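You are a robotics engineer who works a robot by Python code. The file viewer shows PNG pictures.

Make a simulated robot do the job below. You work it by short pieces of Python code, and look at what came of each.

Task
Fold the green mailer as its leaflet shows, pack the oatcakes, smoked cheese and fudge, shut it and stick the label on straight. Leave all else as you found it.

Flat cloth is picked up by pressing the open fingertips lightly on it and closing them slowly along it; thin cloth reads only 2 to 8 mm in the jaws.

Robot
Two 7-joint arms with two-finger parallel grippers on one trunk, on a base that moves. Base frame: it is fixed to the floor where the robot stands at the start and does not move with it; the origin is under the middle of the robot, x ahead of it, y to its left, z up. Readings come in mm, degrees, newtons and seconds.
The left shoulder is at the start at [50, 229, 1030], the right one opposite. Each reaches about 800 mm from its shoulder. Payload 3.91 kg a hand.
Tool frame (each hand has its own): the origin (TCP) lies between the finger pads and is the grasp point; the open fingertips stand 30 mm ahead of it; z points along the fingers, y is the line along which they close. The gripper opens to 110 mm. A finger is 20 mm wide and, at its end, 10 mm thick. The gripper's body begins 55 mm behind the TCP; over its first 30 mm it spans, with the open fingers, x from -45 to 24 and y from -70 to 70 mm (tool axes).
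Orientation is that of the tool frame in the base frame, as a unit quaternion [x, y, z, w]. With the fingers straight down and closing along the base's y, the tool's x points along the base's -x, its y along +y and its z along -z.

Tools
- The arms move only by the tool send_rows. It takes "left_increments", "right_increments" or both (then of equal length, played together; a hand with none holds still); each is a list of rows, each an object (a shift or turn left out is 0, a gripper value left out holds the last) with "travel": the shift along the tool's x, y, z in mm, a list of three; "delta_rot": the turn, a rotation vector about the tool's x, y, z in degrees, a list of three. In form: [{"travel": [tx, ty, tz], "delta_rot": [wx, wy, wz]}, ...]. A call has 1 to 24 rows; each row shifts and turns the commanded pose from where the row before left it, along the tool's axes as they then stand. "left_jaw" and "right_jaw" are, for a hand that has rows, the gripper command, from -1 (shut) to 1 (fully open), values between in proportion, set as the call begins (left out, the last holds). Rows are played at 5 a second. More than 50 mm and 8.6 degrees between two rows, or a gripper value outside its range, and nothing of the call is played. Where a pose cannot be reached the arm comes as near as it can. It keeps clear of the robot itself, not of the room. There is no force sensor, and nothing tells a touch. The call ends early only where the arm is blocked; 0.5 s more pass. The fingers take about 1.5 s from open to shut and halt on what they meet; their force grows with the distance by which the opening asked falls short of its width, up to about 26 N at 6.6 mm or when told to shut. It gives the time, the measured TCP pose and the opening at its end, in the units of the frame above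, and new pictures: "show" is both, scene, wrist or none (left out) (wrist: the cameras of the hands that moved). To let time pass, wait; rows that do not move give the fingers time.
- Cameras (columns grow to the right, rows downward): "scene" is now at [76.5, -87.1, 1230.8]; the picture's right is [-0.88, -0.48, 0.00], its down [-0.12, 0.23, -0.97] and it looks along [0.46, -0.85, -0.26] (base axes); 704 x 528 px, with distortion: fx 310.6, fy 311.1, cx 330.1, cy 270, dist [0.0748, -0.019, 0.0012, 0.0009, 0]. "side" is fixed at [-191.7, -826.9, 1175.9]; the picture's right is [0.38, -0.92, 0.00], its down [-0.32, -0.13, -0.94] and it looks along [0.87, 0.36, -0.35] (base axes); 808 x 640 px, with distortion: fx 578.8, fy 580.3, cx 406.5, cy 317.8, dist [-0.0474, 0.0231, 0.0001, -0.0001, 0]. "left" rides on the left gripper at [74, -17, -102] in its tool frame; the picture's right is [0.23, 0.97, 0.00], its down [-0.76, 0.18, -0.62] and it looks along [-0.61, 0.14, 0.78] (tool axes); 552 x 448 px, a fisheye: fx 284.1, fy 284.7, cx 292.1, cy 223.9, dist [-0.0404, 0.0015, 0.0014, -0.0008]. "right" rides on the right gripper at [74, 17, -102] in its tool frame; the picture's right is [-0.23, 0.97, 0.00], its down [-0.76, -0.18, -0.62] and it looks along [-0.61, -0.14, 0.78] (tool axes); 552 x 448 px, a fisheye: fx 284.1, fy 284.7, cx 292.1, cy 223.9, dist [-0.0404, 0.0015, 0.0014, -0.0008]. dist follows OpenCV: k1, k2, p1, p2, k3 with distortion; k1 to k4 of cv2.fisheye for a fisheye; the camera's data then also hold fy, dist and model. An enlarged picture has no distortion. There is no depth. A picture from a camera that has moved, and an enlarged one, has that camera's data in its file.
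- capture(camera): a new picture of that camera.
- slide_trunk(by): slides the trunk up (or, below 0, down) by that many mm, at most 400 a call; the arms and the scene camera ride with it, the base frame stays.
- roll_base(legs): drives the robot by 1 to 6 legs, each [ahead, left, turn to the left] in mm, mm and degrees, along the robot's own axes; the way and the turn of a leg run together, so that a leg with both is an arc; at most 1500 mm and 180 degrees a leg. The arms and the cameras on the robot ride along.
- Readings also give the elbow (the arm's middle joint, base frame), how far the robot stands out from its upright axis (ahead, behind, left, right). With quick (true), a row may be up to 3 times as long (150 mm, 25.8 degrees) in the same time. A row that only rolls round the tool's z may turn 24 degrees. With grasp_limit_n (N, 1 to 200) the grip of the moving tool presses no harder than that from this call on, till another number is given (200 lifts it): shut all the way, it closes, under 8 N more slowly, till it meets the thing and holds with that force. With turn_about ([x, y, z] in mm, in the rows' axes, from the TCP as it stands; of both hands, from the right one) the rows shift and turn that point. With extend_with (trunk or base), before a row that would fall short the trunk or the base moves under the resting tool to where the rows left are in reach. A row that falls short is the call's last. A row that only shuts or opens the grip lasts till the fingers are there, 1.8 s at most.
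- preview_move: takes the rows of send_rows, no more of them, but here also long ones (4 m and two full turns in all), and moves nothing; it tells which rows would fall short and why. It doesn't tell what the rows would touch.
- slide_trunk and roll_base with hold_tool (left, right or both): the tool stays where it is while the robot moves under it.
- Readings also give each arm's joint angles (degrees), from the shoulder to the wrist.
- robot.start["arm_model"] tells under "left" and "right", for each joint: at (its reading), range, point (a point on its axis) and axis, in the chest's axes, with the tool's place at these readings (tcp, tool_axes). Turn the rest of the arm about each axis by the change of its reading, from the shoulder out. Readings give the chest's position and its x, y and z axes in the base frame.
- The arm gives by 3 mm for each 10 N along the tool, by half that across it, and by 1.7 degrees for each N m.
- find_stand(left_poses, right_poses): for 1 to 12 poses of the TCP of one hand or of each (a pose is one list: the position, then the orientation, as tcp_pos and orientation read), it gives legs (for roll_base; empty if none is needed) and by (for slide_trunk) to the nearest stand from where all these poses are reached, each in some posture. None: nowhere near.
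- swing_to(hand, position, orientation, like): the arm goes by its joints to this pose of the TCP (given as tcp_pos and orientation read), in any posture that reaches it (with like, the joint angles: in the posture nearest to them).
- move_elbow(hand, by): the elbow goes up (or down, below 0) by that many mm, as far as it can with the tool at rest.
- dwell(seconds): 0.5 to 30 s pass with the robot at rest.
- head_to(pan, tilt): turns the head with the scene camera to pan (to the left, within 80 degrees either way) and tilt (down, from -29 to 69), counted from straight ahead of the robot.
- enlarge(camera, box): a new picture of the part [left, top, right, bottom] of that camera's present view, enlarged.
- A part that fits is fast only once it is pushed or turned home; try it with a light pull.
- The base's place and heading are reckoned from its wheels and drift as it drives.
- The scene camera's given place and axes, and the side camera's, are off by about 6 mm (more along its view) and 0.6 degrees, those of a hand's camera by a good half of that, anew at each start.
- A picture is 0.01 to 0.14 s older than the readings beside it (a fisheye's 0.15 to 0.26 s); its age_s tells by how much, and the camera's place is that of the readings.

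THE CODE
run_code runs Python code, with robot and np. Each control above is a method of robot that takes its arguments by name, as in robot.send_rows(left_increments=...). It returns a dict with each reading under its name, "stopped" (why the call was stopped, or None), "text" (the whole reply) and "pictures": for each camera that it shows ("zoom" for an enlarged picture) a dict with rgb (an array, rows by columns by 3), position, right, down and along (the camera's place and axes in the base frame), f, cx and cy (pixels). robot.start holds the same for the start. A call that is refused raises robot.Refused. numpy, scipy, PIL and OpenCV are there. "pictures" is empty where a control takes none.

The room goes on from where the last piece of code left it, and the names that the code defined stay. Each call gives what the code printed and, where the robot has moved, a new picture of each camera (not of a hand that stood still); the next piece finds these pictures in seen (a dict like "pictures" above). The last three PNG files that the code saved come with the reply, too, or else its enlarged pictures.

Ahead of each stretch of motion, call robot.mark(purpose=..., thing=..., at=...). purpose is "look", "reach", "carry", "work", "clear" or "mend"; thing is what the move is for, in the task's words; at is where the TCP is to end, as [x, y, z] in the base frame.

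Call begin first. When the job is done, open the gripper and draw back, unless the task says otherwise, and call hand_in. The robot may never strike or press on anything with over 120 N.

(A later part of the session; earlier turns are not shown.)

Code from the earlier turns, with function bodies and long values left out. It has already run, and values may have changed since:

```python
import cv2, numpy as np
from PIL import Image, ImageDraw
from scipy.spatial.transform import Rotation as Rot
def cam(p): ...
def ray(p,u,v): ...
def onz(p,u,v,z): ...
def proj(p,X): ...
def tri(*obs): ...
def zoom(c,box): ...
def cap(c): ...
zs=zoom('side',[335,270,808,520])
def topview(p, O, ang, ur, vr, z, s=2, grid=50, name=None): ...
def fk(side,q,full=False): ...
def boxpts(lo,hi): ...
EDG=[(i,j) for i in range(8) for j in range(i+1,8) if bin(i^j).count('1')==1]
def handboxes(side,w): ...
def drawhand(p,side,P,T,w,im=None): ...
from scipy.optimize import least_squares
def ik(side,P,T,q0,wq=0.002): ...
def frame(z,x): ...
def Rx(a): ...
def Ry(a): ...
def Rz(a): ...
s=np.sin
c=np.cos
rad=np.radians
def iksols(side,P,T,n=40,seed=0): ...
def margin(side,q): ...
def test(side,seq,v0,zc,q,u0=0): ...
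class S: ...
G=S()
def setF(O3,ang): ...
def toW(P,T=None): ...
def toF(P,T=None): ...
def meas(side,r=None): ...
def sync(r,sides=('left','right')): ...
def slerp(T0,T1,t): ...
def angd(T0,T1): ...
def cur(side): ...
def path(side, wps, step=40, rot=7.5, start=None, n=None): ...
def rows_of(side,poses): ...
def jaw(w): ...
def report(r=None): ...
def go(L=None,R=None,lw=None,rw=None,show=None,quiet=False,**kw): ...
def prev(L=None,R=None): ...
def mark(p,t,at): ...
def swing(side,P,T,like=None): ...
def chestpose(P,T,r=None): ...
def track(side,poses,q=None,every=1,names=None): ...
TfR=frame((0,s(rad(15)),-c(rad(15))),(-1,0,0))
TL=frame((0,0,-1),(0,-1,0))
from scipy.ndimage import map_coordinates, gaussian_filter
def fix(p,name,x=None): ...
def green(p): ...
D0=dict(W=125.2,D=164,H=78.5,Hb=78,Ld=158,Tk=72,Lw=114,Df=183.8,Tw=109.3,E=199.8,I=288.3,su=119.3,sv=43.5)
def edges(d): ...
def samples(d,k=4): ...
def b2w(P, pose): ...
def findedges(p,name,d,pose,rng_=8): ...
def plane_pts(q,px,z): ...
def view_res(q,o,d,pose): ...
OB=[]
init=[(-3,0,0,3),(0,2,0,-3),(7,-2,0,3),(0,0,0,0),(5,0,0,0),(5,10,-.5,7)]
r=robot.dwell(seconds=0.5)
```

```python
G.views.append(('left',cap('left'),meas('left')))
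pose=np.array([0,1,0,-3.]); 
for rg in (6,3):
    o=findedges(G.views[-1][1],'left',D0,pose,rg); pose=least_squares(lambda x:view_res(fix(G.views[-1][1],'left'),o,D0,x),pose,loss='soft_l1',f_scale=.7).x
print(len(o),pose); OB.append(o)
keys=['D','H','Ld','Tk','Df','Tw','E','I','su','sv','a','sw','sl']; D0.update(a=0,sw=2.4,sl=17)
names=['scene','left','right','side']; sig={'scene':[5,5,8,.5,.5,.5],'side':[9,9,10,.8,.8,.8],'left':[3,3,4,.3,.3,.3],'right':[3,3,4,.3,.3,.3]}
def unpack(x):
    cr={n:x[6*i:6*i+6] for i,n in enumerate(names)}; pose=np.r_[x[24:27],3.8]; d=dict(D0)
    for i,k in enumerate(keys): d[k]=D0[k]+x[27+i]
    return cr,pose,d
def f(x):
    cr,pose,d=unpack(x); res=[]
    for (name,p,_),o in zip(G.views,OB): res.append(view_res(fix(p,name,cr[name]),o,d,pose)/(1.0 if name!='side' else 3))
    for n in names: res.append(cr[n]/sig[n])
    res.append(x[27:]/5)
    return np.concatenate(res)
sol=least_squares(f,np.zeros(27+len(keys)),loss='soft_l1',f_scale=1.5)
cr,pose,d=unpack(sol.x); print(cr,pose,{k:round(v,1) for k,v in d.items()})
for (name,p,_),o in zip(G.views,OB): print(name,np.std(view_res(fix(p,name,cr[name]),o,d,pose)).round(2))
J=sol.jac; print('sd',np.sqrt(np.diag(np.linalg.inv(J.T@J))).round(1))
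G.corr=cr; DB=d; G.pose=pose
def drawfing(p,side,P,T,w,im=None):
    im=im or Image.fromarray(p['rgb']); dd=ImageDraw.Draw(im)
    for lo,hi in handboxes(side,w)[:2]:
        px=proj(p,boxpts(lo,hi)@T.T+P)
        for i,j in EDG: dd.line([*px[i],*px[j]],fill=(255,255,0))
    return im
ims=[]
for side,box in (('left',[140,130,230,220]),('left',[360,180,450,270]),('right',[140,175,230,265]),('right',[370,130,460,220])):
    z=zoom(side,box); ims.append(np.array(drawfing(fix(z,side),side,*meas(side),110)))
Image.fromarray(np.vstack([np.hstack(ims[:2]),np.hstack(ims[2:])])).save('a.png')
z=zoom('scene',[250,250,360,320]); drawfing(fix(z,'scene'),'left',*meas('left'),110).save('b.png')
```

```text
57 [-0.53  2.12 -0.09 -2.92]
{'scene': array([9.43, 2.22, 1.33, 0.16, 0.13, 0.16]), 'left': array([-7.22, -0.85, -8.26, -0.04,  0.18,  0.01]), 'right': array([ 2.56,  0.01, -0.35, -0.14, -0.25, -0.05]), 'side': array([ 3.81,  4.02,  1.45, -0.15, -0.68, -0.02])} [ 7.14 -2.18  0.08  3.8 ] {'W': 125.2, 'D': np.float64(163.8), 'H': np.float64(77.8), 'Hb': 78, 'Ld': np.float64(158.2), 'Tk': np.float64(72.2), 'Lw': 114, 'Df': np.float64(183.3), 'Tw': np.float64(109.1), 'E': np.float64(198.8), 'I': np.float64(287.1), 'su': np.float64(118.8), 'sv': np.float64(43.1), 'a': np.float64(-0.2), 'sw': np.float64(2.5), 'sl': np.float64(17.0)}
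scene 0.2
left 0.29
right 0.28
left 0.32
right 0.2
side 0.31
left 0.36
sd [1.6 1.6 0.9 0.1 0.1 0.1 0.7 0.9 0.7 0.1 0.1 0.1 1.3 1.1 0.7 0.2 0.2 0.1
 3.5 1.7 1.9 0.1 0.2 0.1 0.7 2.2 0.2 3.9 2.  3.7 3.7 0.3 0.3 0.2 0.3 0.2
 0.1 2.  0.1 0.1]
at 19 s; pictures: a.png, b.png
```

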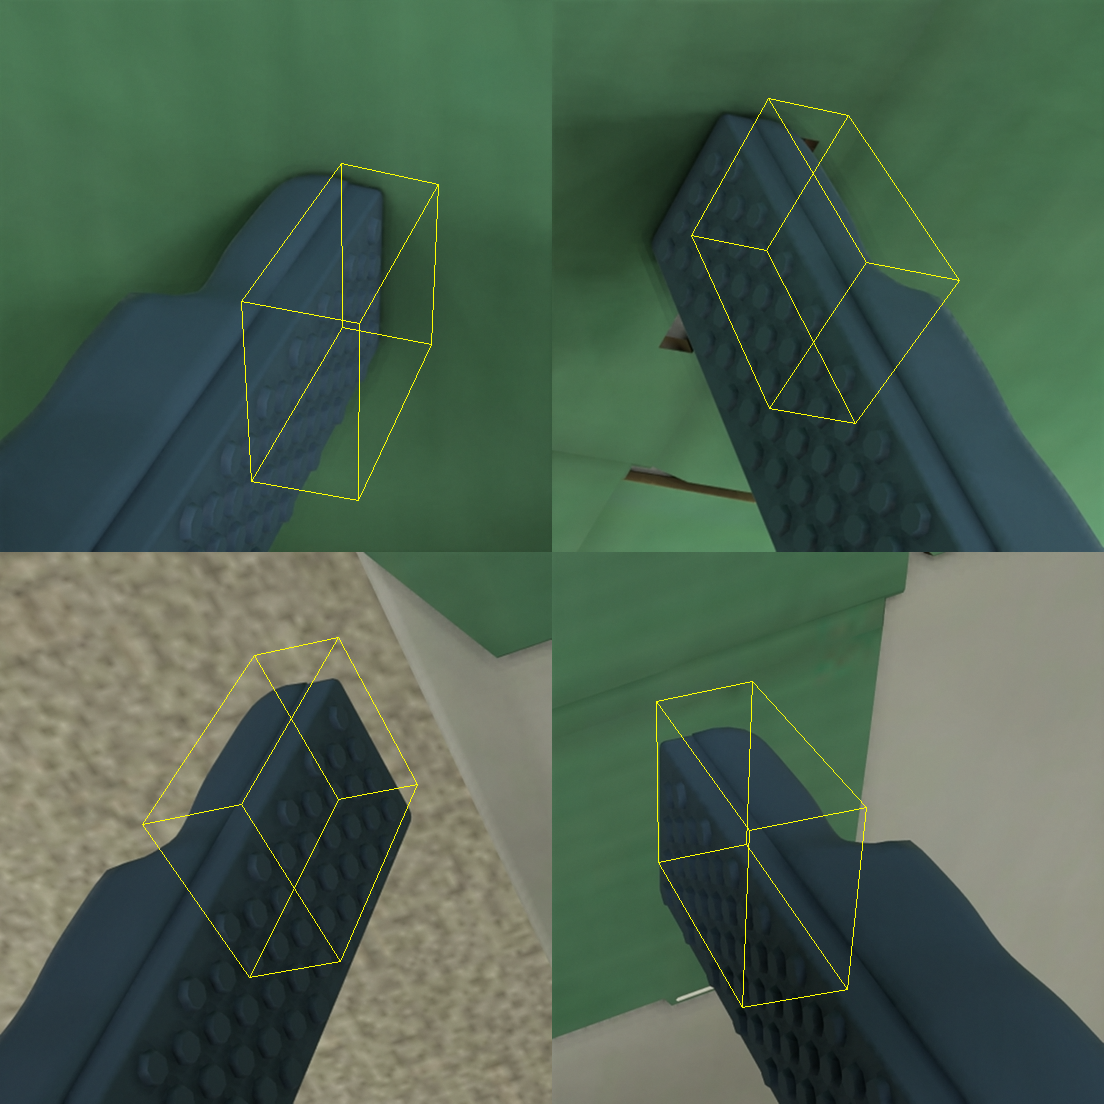

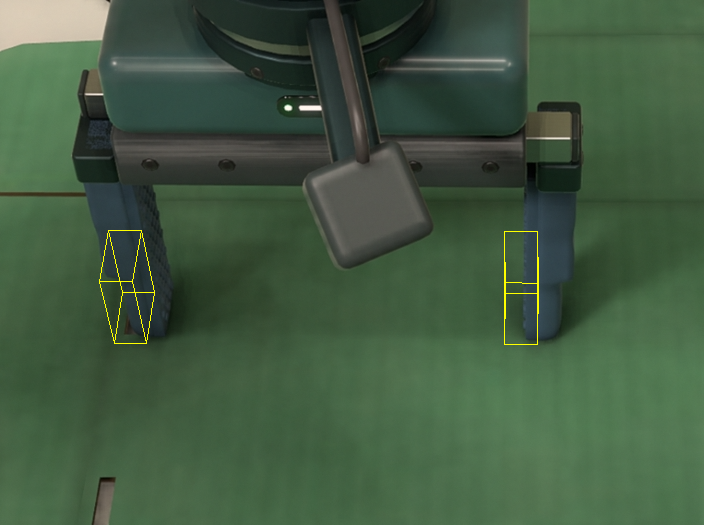

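```python
FO=[]
for side,box,pp in (('left',[140,130,230,220],[(-1,1,383,189),(-1,-1,379,343)]),('left',[360,180,450,270],[(1,1,173,113),(1,-1,99,245)]),('right',[140,175,230,265],[(-1,1,338,127),(-1,-1,411,266)]),('right',[370,130,460,220],[(1,1,108,191),(1,-1,108,338)])):
    z=zoom(side,box); P,T=meas(side)
    for sy,sx,a,b in pp: FO.append((side,z,P+T@np.array([9.6*sx,55*sy,29.7]),(a,b)))
z=zoom('scene',[250,250,360,320]); P,T=meas('left')
FO+=[('scene',z,P+T@np.array([9.6,-55,29.7]),(524,339)),('scene',z,P+T@np.array([9.6,55,29.7]),(168,336))]
def f2(x):
    cr,pose,d=unpack(x); res=[f(x)]
    for n,z,X,px in FO:
        q=fix(z,n,cr[n]); dist=(X-q['position'])@q['along']; res.append((proj(q,X)[0]-px)*dist/q['f']/0.3)
    return np.concatenate(res)
sol=least_squares(f2,sol.x,loss='soft_l1',f_scale=2)
cr,pose,d=unpack(sol.x); print(cr,pose,{k:round(float(v),1) for k,v in d.items()})
for (name,p,_),o in zip(G.views,OB): print(name,np.std(view_res(fix(p,name,cr[name]),o,d,pose)).round(2))
print((sol.fun[-20:]*.3).round(1))
G.corr=cr; DB=d; G.pose=pose
```

```text
{'scene': array([ 6.9 ,  3.34, -1.55,  0.2 , -0.04, -0.19]), 'left': array([-2.97, -1.41, -9.21, -0.15,  0.36, -0.37]), 'right': array([ 0.47, -5.4 , -0.87, -0.74,  0.34, -0.1 ]), 'side': array([ 4.88,  3.69, -0.62, -0.14, -1.05, -0.18])} [ 4.17 -3.61  0.51  3.8 ] {'W': 125.2, 'D': 164.3, 'H': 77.9, 'Hb': 78.0, 'Ld': 158.9, 'Tk': 72.9, 'Lw': 114.0, 'Df': 184.4, 'Tw': 109.6, 'E': 199.6, 'I': 288.0, 'su': 119.2, 'sv': 43.2, 'a': -0.2, 'sw': 2.5, 'sl': 17.0}
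scene 0.29
left 0.35
right 0.73
left 0.39
right 1.03
side 0.34
left 0.32
[ 1.6  0.1  1.7  0.1 -0.2 -0.3  0.1 -0.6  0.6 -0.2  0.9 -0.4  0.2  0.2
  0.1  0.6 -1.8  0.2 -1.9  0.1]
at 19 s; pictures: 045_zoom.png, 046_zoom.png, 047_zoom.png
```

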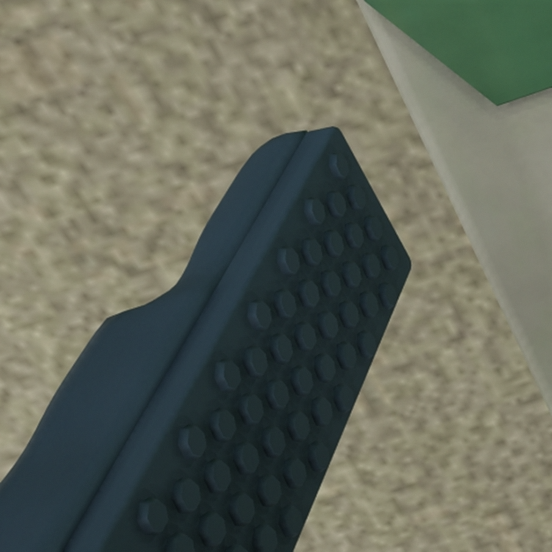

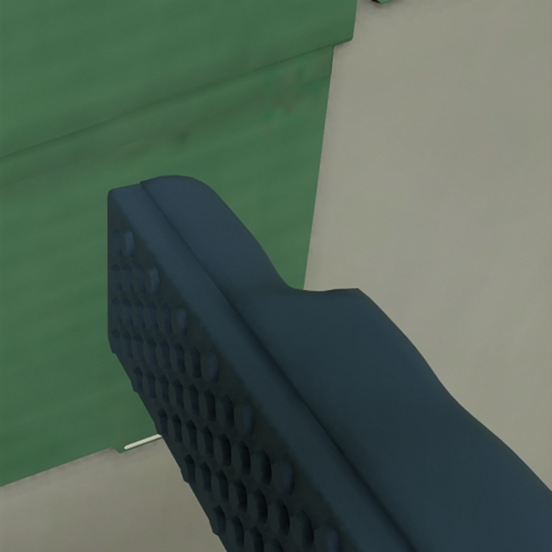

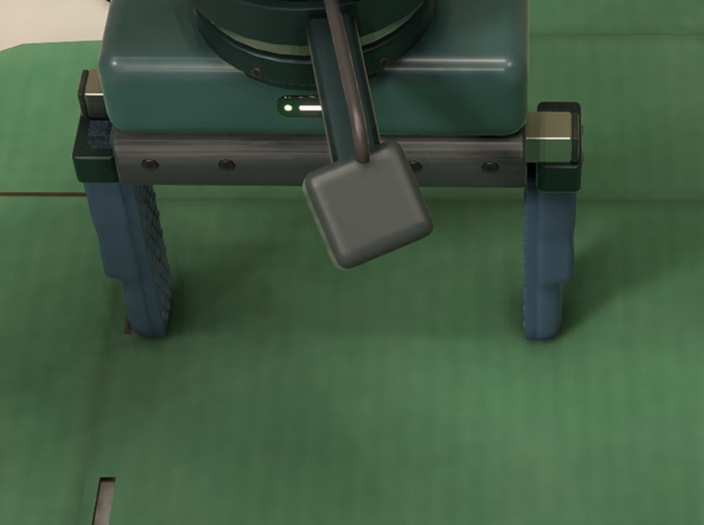

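```python
n0=27+len(keys); hv=[i for i,v in enumerate(G.views) if v[0] in('left','right')]
def shiftcam(q,e):
    q=dict(q); Rr=Rot.from_rotvec(np.radians(e[3:])).as_matrix(); q['position']=q['position']+e[:3]
    for k in ('right','down','along'): q[k]=Rr@q[k]
    return q
def f3(x):
    cr,pose,d=unpack(x); res=[]; ex=x[n0:].reshape(-1,6); 
    for i,((name,p,_),o) in enumerate(zip(G.views,OB)):
        q=fix(p,name,cr[name])
        if i in hv: q=shiftcam(q,ex[hv.index(i)])
        res.append(view_res(q,o,d,pose)/(1.0 if name!='side' else 3))
    for n in names: res.append(cr[n]/sig[n])
    res.append(x[27:n0]/5); res.append((ex/[1.5,1.5,1,.2,.2,.2]).ravel())
    for n,z,X,px in FO:
        q=fix(z,n,cr[n]); dist=(X-q['position'])@q['along']; res.append((proj(q,X)[0]-px)*dist/q['f']/0.3)
    return np.concatenate(res)
sol3=least_squares(f3,np.r_[sol.x,np.zeros(6*len(hv))],loss='soft_l1',f_scale=2)
cr,pose,d=unpack(sol3.x); print(cr,pose,{k:round(float(v),1) for k,v in d.items()})
ex=sol3.x[n0:].reshape(-1,6)
for i,e in zip(hv,ex): print(G.views[i][0],(e[:3]@G.R).round(1),(e[3:]@G.R).round(2))
print((sol3.fun[-20:]*.3).round(1))
G.corr=cr; DB=d; G.pose=pose
```

```text
{'scene': array([ 4.95,  3.18,  1.13,  0.14, -0.03, -0.04]), 'left': array([-1.91, -1.44, -7.12,  0.  ,  0.28, -0.28]), 'right': array([ 1.53, -3.72,  0.04, -0.08,  0.11,  0.03]), 'side': array([ 2.26,  3.28,  4.72, -0.15, -0.94, -0.11])} [ 1.63 -3.55  0.34  3.8 ] {'W': 125.2, 'D': 163.5, 'H': 77.5, 'Hb': 78.0, 'Ld': 157.9, 'Tk': 71.9, 'Lw': 114.0, 'Df': 183.1, 'Tw': 109.0, 'E': 198.6, 'I': 286.8, 'su': 118.6, 'sv': 43.0, 'a': -0.2, 'sw': 2.5, 'sl': 16.9}
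left [-0.8 -0.7  0.8] [ 0.07  0.09 -0.07]
right [-2.   1.5  0. ] [ 0.17  0.22 -0.02]
left [-0.1 -0.2  0.8] [-0.04  0.18  0.03]
right [-2.7 -1.5  1.6] [-0.25 -0.01  0.14]
left [-0.4 -0.9  1.1] [ 0.04  0.07 -0.01]
[ 0.1  0.1  0.1  0.3 -0.2 -0.2 -0.  -0.3 -0.  -0.1  0.2 -0.1 -0.1 -0.2
 -0.1  0.3  0.2 -0.1 -0.4  0.1]
at 19 s; pictures: none, as the robot has not moved
```

```python
def rebase(pose):
    O3=toW((pose[0],pose[1],0)); setF(O3,G.ang+pose[2])
rebase(G.pose)
def tcp_for(pt,T,local): return np.array(pt,float)-T@np.array(local,float)
P0,T0=cur('left'); print(P0)
mark('work','green mailer (slide clear of the leaflet)',P0+[51,-10,2])
L=path('left',[(P0+[0,0,2],T0,5),(P0+[51,-10,2],T0,8)])
R=path('right',[(tcp_for((155,-105,30),TfR,(0,-55,22)),TfR,15)])
r=go(L=L,R=R)
def fitblank(p,name,pose0,fixh=True,rgs=(8,4,2.5),sel=None):
    pose=np.array(pose0,float)
    for rg in rgs:
        o=findedges(p,name,DB,pose,rg)
        if sel is not None:
            Pp,_=samples(DB); o=o[[sel(*Pp[int(i)]) for i in o[:,0]]]
        so=least_squares(lambda x:view_res(fix(p,name),o,DB,np.r_[x,3.8]),pose[:3],loss='soft_l1',f_scale=.7); pose[:3]=so.x
    print(name,len(o),pose.round(1),np.std(so.fun).round(2)); return pose
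for n in ('scene','left','right'):
    p=cap(n) if n!='scene' else zoom('scene',[170,170,550,410])
    fitblank(p,n,(50,-10,0,3.8))
```

```text
[-50.93 115.86  29.  ]
left  P[  0.6 105.9  34.7] dev[0.5 0.  3.7] rot[0.  0.  0.1] w=109.7 q=[  74.    9.  -91.   75. -104.   83. -114.] el=[-265.  -29.  268.]
right P[155.8 -58.3  65.3] dev[ 0.8 -0.7 -0.2] rot[ 0.  -0.2 -0.2] w=110.0 q=[  57.   51.  -81.  139. -132.   93.   -5.] el=[ 455. -149.  238.]
t 21.3 stopped None chest [  -4.2 -376.1  348.9]
scene 19 [21.  -1.6  0.4  3.8] 0.29
left 1 [-159.2  -10.1   -0.5    3.8] 0.0
right 1 [57.3 -8.2  0.7  3.8] 0.0
at 21 s; pictures: scene, right, left, side, 049_zoom.png
```

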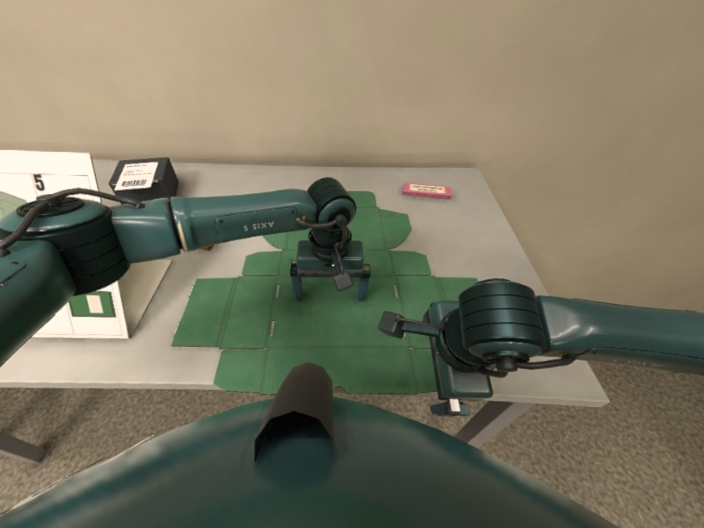

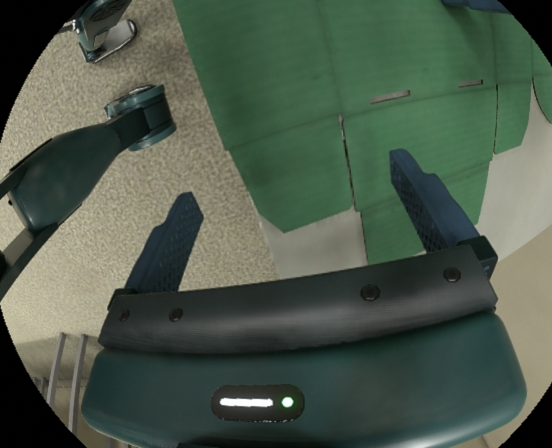

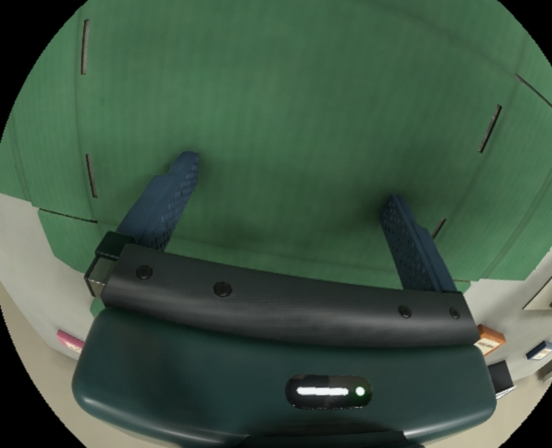

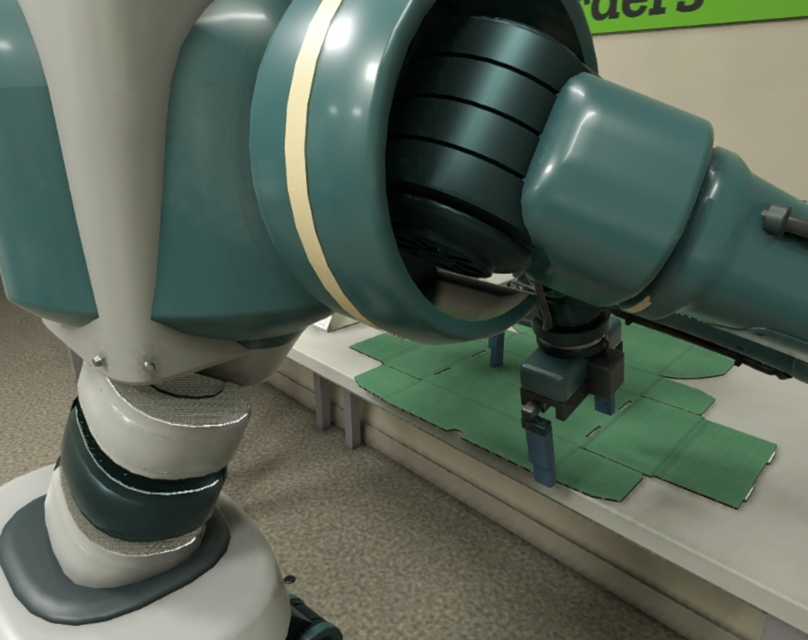

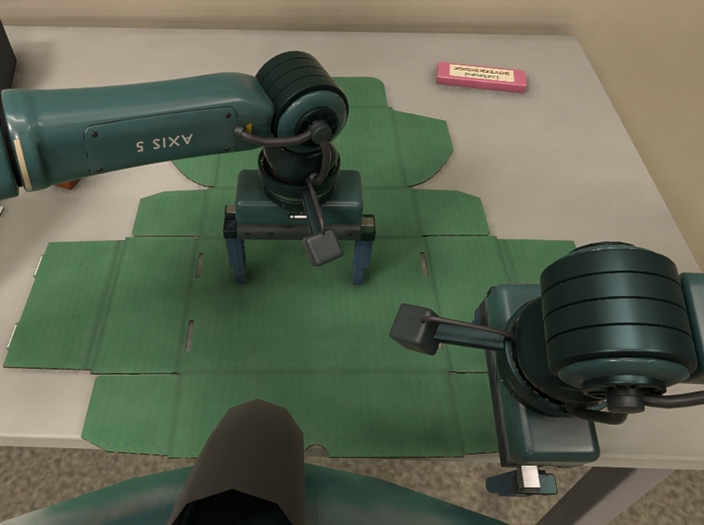

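```python
for n in ('scene','left','right'):
    p=cap(n) if n!='scene' else zoom('scene',[170,170,550,410])
    fitblank(p,n,(16,-3,0.4,3.8))
topview(fix(cap('right'),'right'),G.O,G.ang,(0,330),(-130,200),803.8,s=3,name='a.png')
```

```text
scene 105 [12.6 -1.6  0.5  3.8] 0.22
left 53 [14.7 -2.9  0.7  3.8] 0.77
right 48 [12.9 -3.7  0.2  3.8] 0.79
at 21 s; pictures: a.png
```

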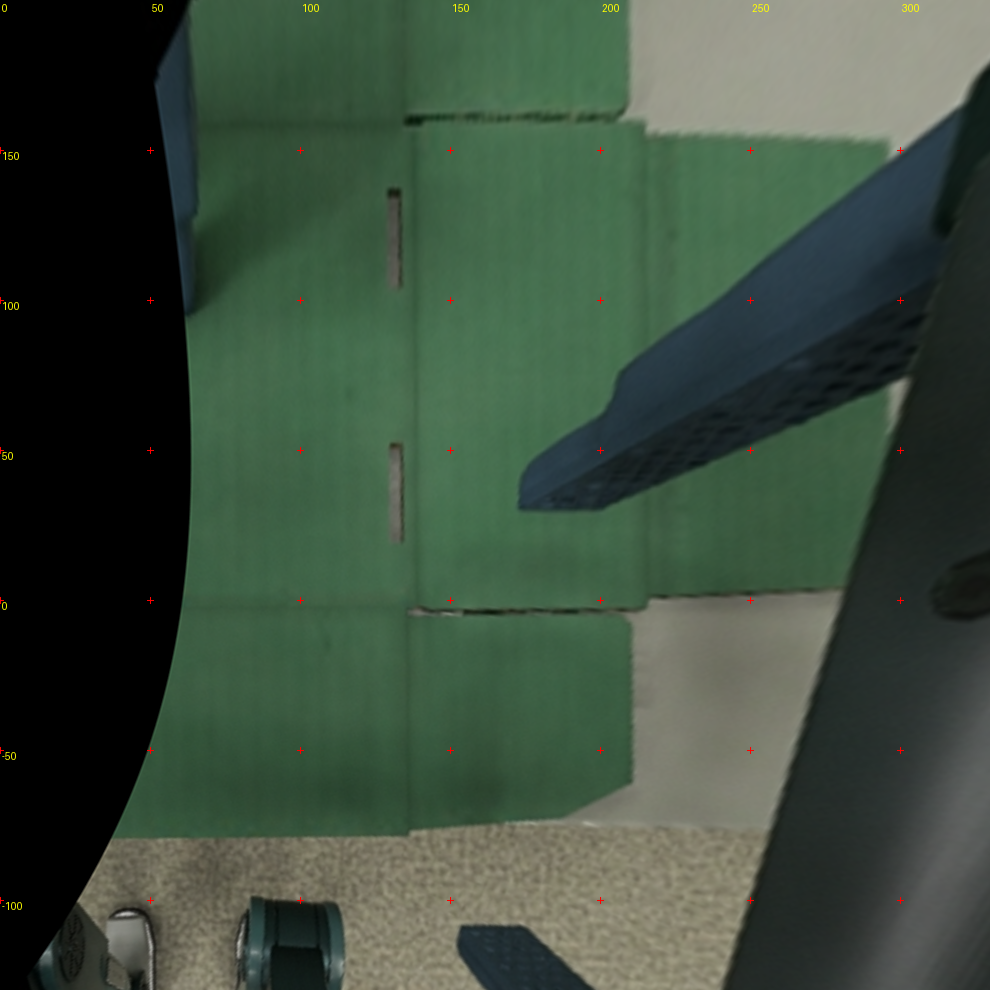

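```python
rebase((13,-2.8,0.45))
def frontpose(th,tilt,dl=8,R=76.5,u=108):
    T=frame((0,s(rad(tilt)),-c(rad(tilt))),(-1,0,0)); g=max(0,90-tilt-th)
    r_=R-dl*c(rad(g)); n_=1.5+dl*s(rad(g)); t=rad(th)
    tip=np.array([u,-r_*c(t)-n_*s(t),2.3+r_*s(t)-n_*c(t)])
    return tcp_for(tip,T,(0,-55,30)),T
p0=frontpose(0,15)
R=path('right',[(p0[0]+[0,-8,8],p0[1],20),(p0[0]+[0,-4,0],p0[1],6),(p0[0],p0[1],3)])
R+=[frontpose(th,15,dl=8+min(th,30)/10) for th in (2,5,9,14,20,27,35,43)]
prev(R=R)
mark('work','green mailer front wall',R[-1][0])
r=go(R=R)
```

```text
every row is in reach
left  P[-11.9 111.   33.9] dev[0.2 2.2 2.9] rot[ 0.4 -0.1  0.3] w=109.9 q=[  74.    9.  -91.   75. -104.   82. -113.] el=[-276.  -23.  267.]
right P[111.2 -11.2  86.1] dev[ 3.2 -2.4  0.1] rot[-0.4 -0.6  0.2] w=110.0 q=[  62.   42.  -78.  130. -125.   96.   -8.] el=[ 403. -109.  237.]
t 24.6 stopped None chest [ -19.8 -373.3  348.9]
at 25 s; pictures: scene, right, side
```

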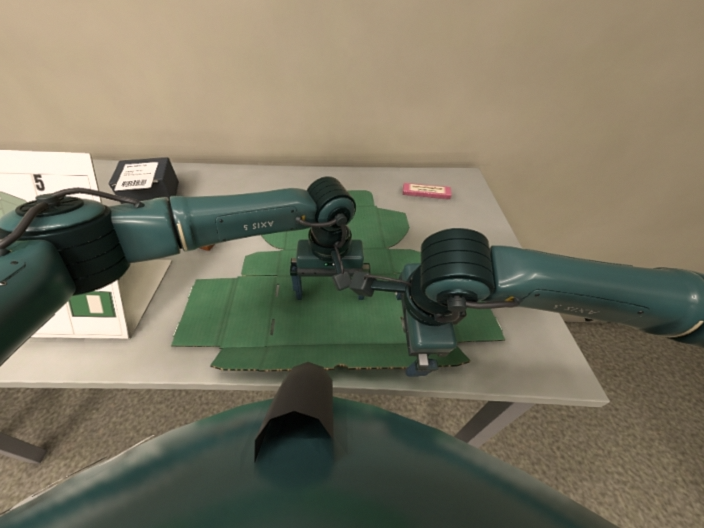

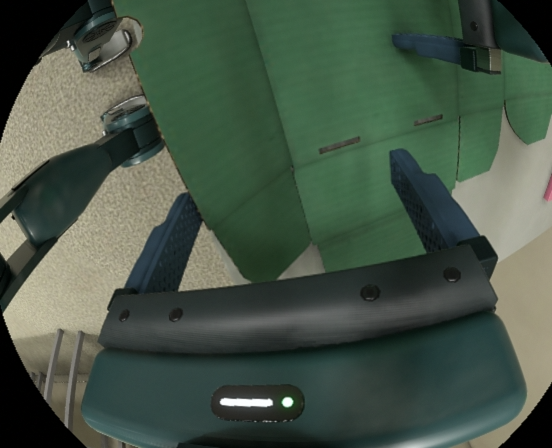

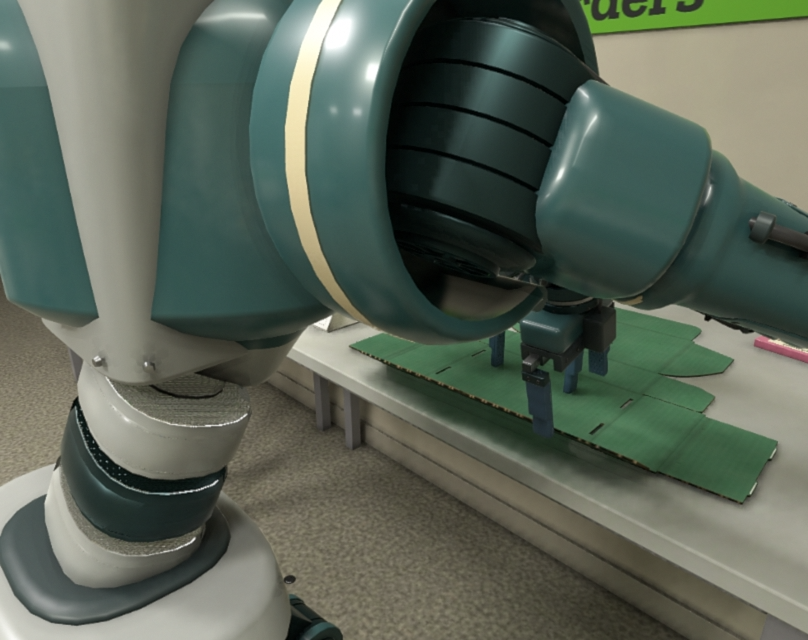

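```python
R=[frontpose(th,tl,dl=11,R=78) for th,tl in ((50,17),(58,20),(67,24),(77,28),(87,31),(97,33),(106,35),(112,35),(115,35))]
prev(R=R)
r=go(R=R,show='both')
im1=r['pictures']['right']['rgb']; 
Image.fromarray(im1).save('a.png')
R=[frontpose(th,tl,dl=11,R=78) for th,tl in ((105,35),(95,33),(85,31),(75,28))]
mark('clear','green mailer front wall',R[-1][0])
r=go(R=R)
```

```text
every row is in reach
left  P[-11.5 110.6  34. ] dev[0.6 1.8 3. ] rot[0.3 0.1 0.1] w=109.8 q=[  74.    9.  -91.   75. -104.   82. -114.] el=[-278.  -28.  265.]
right P[108.1  54.  124.9] dev[ 0.1 -0.8  5.1] rot[-0.4  0.  -0.2] w=110.0 q=[  65.   42.  -79.  130. -142.   92.   -8.] el=[ 405. -102.  250.]
t 26.7 stopped None chest [ -20.1 -373.4  348.9]
left  P[-11.5 110.6  34. ] dev[0.6 1.8 3. ] rot[0.2 0.  0.1] w=109.8 q=[  74.    9.  -91.   75. -104.   82. -114.] el=[-278.  -28.  265.]
right P[109.6  15.9 120.8] dev[1.6 0.2 1.9] rot[ 0.1 -0.3 -0.1] w=110.0 q=[  64.   42.  -78.  134. -136.   97.   -6.] el=[ 403. -106.  247.]
t 28.0 stopped None chest [ -20.  -373.1  349. ]
at 28 s; pictures: scene, right, side, a.png
```

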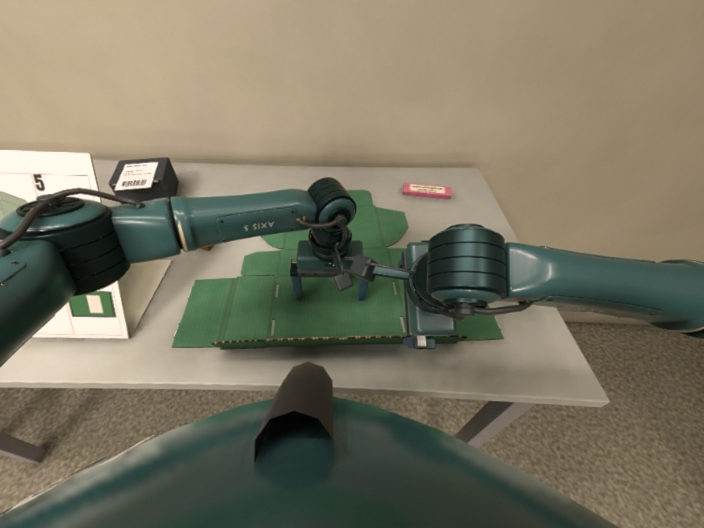

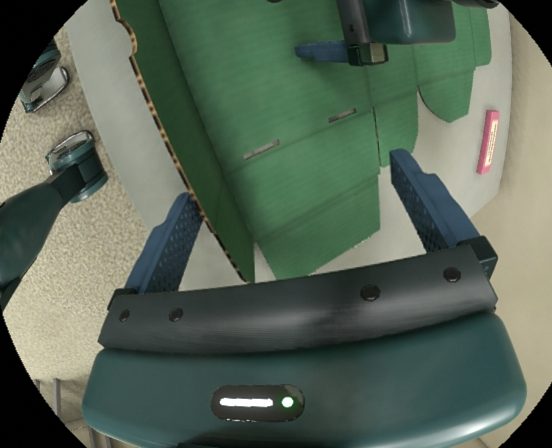

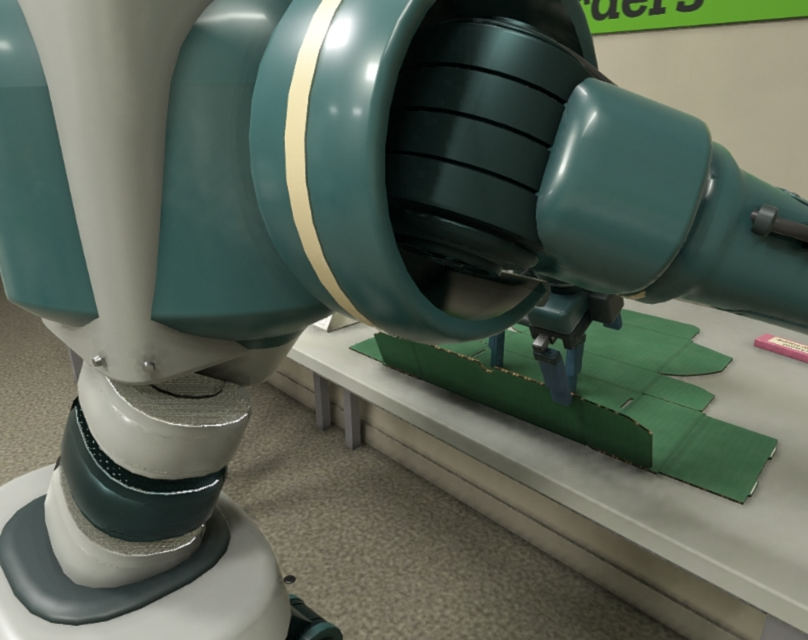

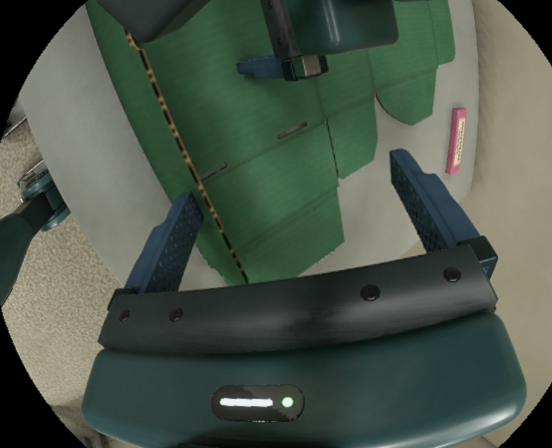

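```python
# full model of the blank, for overlays and angle fits
def panels(a):
    d=DB; D=d['D']; t=2.3; out={}
    g=lambda k:a.get(k,0)
    def H(R_,p): M=np.eye(4);M[:3,:3]=R_;M[:3,3]=p;return M
    I=np.eye(3)
    def put(n,M,poly): out[n]=(np.c_[np.array(poly,float),np.zeros(len(poly)),np.ones(len(poly))]@M.T)[:,:3]; out['M'+n]=M
    B=H(Rz(g('yaw')),[g('u'),g('v'),t]); W=124.6; We=122.2; E=d['E']-We; Hh=d['H']
    put('base',B,[(-W,0),(W,0),(W,D),(-W,D)])
    Mf=B@H(Rx(-g('f')),[0,0,0]); put('front',Mf,[(-We,0),(We,0),(We,-Hh),(-We,-Hh)])
    Mb=B@H(Rx(g('b')),[0,D,0]); put('back',Mb,[(-We,0),(We,0),(We,Hh),(-We,Hh)])
    Ml=Mb@H(Rx(g('l')),[0,Hh,0]); Lw=113.6; put('lid',Ml,[(-Lw,0),(Lw,0),(Lw,d['Ld']),(-Lw,d['Ld'])])
    Mt=Ml@H(Rx(g('t')),[0,d['Ld'],0]); Tw=d['Tw']; Tk=d['Tk']; put('tuck',Mt,[(-Tw,0),(Tw,0),(Tw,Tk-20),(Tw-6,Tk-6),(Tw-20,Tk),(-Tw+20,Tk),(-Tw+6,Tk-6),(-Tw,Tk-20)])
    for sg,n in ((1,'R'),(-1,'L')):
        m=lambda P:[(sg*x,y) for x,y in P]
        put('ef'+n,Mf@H(Ry(-sg*g('ef'+n)),[sg*We,0,0]),m([(0,-1.5),(E-4,-1.5),(E,-6),(E,-60),(E-24,-72),(0,-75)]))
        put('eb'+n,Mb@H(Ry(-sg*g('eb'+n)),[sg*We,0,0]),m([(0,1.5),(E-4,1.5),(E,6),(E,60),(E-24,72),(0,75)]))
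        Mo=B@H(Ry(-sg*g('o'+n)),[sg*W,0,0]); put('o'+n,Mo,m([(0,-.5),(80,-.5),(80,D+.5),(0,D+.5)]))
        Ms=Mo@H(Ry(-sg*g('s'+n)),[sg*80,0,0]); put('s'+n,Ms,m([(0,4),(6.2,4),(6.2,D-4),(0,D-4)]))
        Mi=Ms@H(Ry(-sg*g('i'+n)),[sg*6.2,0,0]); put('i'+n,Mi,m([(0,4),(76,6),(76,D-6),(0,D-4)]))
        put('d'+n,Ml@H(Ry(-sg*g('d'+n)),[sg*Lw,0,0]),m([(0,1),(17,5),(36,19),(53,39),(69.5,66),(69.5,127),(0,151)]))
    return out
def overlay(p,name,a,only=None,col=(255,0,0),im=None):
    q=fix(p,name); im=im or Image.fromarray(p['rgb']); dd=ImageDraw.Draw(im)
    for k,P in panels(a).items():
        if k[0]=='M' or (only and k not in only): continue
        for i in range(len(P)):
            X=toW(P[i]+(P[(i+1)%len(P)]-P[i])*np.linspace(0,1,8)[:,None])
            if ((X-q['position'])@q['along']).min()<5: continue
            dd.line([tuple(x) for x in proj(q,X)],fill=col)
    return im
z=zoom('right',[130,150,280,300])
Image.fromarray(z['rgb']).save('a.png')
sc=zoom('scene',[170,170,550,410]); po=fitblank(sc,'scene',(0,0,1,3.8),sel=lambda u,v:v>3)
A=dict(u=po[0],v=po[1],yaw=po[2],f=78)
overlay(sc,'scene',A).save('b.png')
overlay(zoom('side',[340,280,800,520]),'side',A).save('c.png')
```

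```text
scene 106 [1.6 6.  1.5 3.8] 0.19
at 28 s; pictures: a.png, b.png, c.png
```

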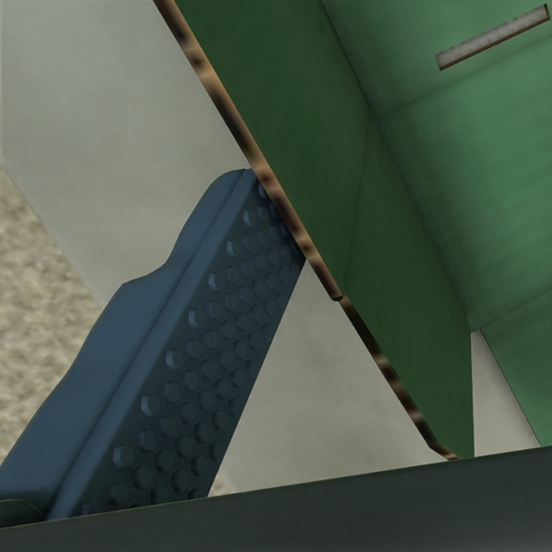

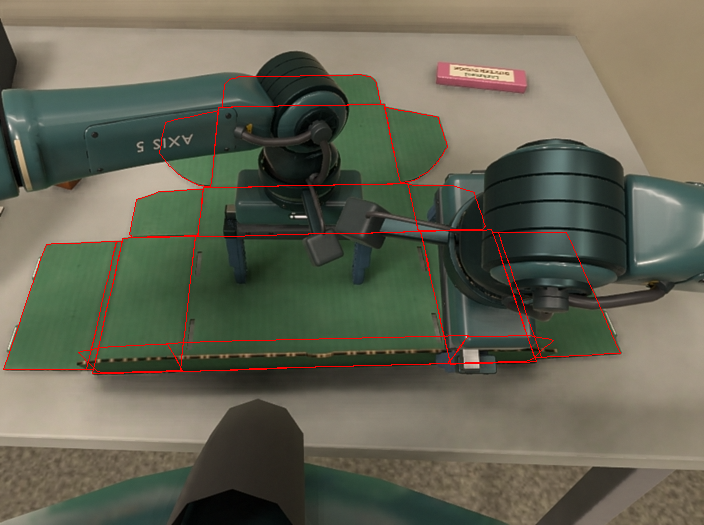

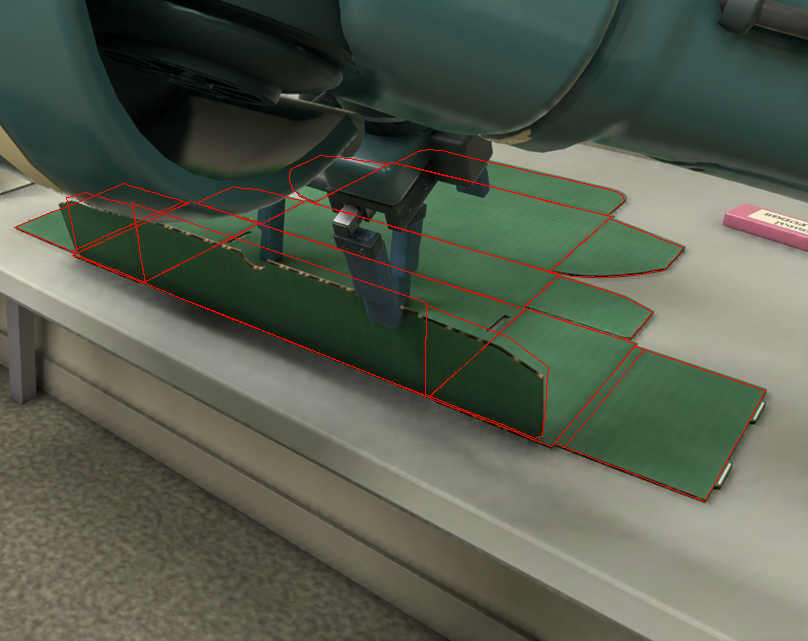

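```python
rebase(po)
R=[frontpose(th,tl,dl=11,R=78) for th,tl in ((58,25),(49,22),(40,20))]
mark('clear','green mailer front wall',R[-1][0])
r=go(R=R)
z=zoom('right',[130,150,280,300])
Image.fromarray(z['rgb']).save('a.png')
z=zoom('side',[340,280,800,520]); im=overlay(z,'side',dict(f=60),only=['front','efR','efL','base']); overlay(z,'side',dict(f=45),only=['front','efR','efL'],col=(255,255,0),im=im).save('c.png')
```

```text
left  P[-10.4 104.9  33.9] dev[0.6 1.8 2.9] rot[0.2 0.  0.1] w=109.8 q=[  74.    9.  -91.   75. -104.   82. -114.] el=[-280.  -26.  265.]
right P[109.5 -16.7  87.9] dev[ 1.5 -1.1 -0.1] rot[ 0.2 -0.2 -0.2] w=110.0 q=[  61.   43.  -79.  133. -132.   95.   -8.] el=[ 402. -132.  234.]
t 29.0 stopped None chest [ -31.6 -378.3  348.9]
at 29 s; pictures: scene, right, side, a.png, c.png
```

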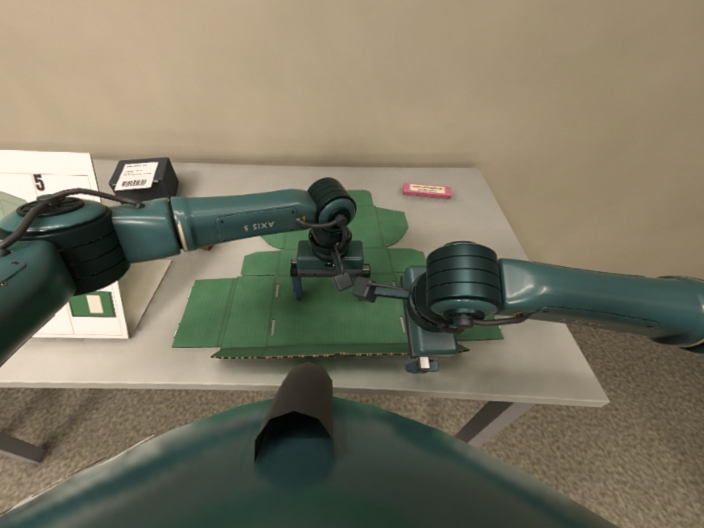

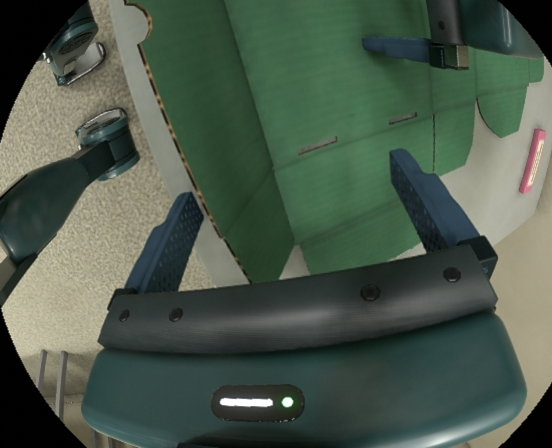

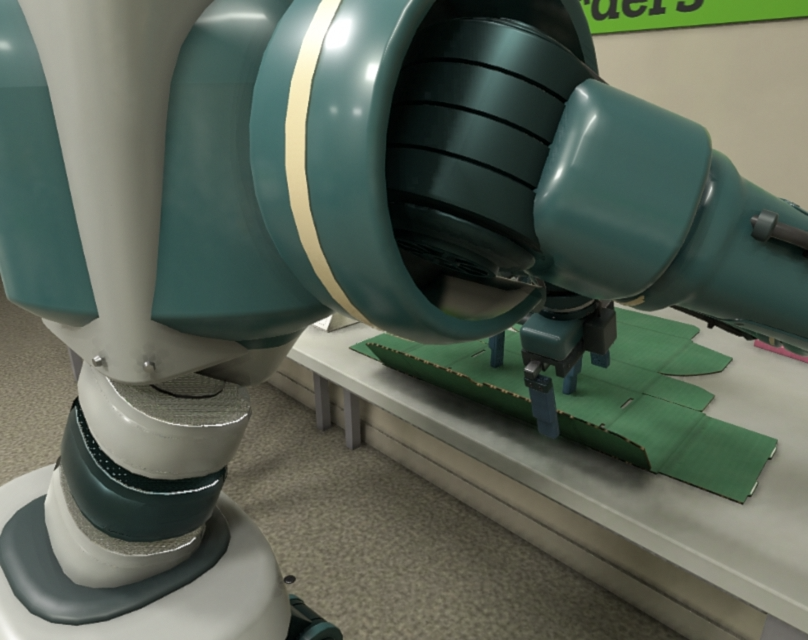

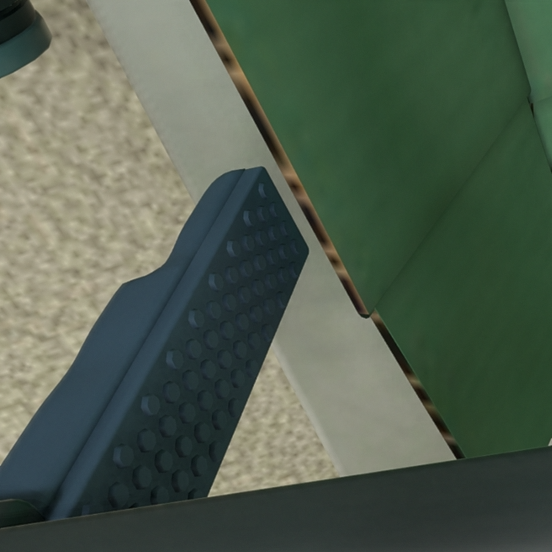

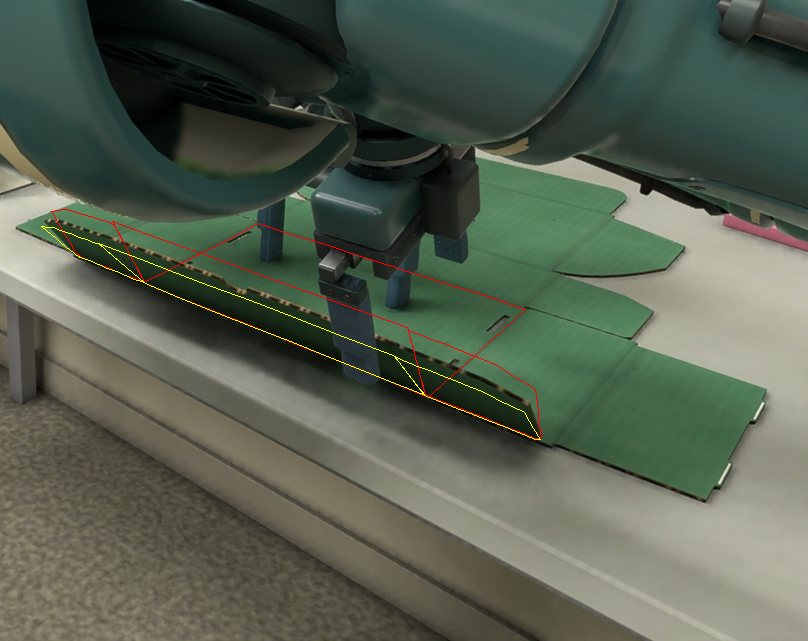

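```python
def frontpose(th,tilt,dl=11,R=78,u=111):
    T=frame((0,s(rad(tilt)),-c(rad(tilt))),(-1,0,0)); g=max(0,90-tilt-th); t=rad(th)
    nrm=np.array([0,-s(t),-c(t)]); ex=max(0,-(T@np.array([0,-8,0]))@nrm)
    r_=R-dl*c(rad(g)); n_=1.5+dl*s(rad(g))+ex
    tip=np.array([u,-r_*c(t),2.3+r_*s(t)])+n_*nrm
    return tcp_for(tip,T,(0,-55,30)),T
R=[frontpose(th,tl) for th,tl in ((48,22),(58,24),(72,28),(88,32),(104,36),(119,39),(133,40),(145,40),(153,40),(158,40))]
prev(R=R)
mark('work','green mailer front wall',R[-1][0])
r=go(R=R)
z=zoom('side',[340,280,800,520]); overlay(z,'side',dict(f=158),only=['front','efR','efL','base']).save('a.png')
R=[frontpose(th,tl) for th,tl in ((150,40),(135,40),(118,38),(101,35),(85,31),(70,28))]
mark('clear','green mailer front wall',R[-1][0])
r=go(R=R)
z=zoom('side',[340,280,800,520]); im=overlay(z,'side',dict(f=90),only=['front','efR','efL','base']); overlay(z,'side',dict(f=75),only=['front','efR','efL'],col=(255,255,0),im=im).save('c.png')
```

```text
every row is in reach
left  P[-10.3 101.8  32.7] dev[ 0.6 -1.3  1.7] rot[ 0.3  0.1 -0.1] w=109.9 q=[  74.    9.  -91.   75. -104.   82. -114.] el=[-280.  -26.  265.]
right P[112.1  80.3  98. ] dev[ 1.1 -3.1  8.6] rot[-0.9 -0.3 -0. ] w=109.0 q=[  62.   42.  -81.  123. -150.   84.  -12.] el=[ 401. -120.  236.]
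t 31.5 stopped None chest [ -31.9 -379.7  351.1]
left  P[-10.3 101.9  32.6] dev[ 0.7 -1.2  1.6] rot[ 0.1  0.  -0.1] w=109.9 q=[  74.    9.  -91.   75. -104.   82. -114.] el=[-280.  -26.  265.]
right P[111.4  11.  118.3] dev[0.4 0.8 1.2] rot[ 0.1 -0.   0.1] w=110.0 q=[  63.   44.  -77.  134. -136.   95.   -9.] el=[ 405. -124.  245.]
t 33.6 stopped None chest [ -32.4 -378.4  349.6]
at 34 s; pictures: scene, right, side, a.png, c.png
```

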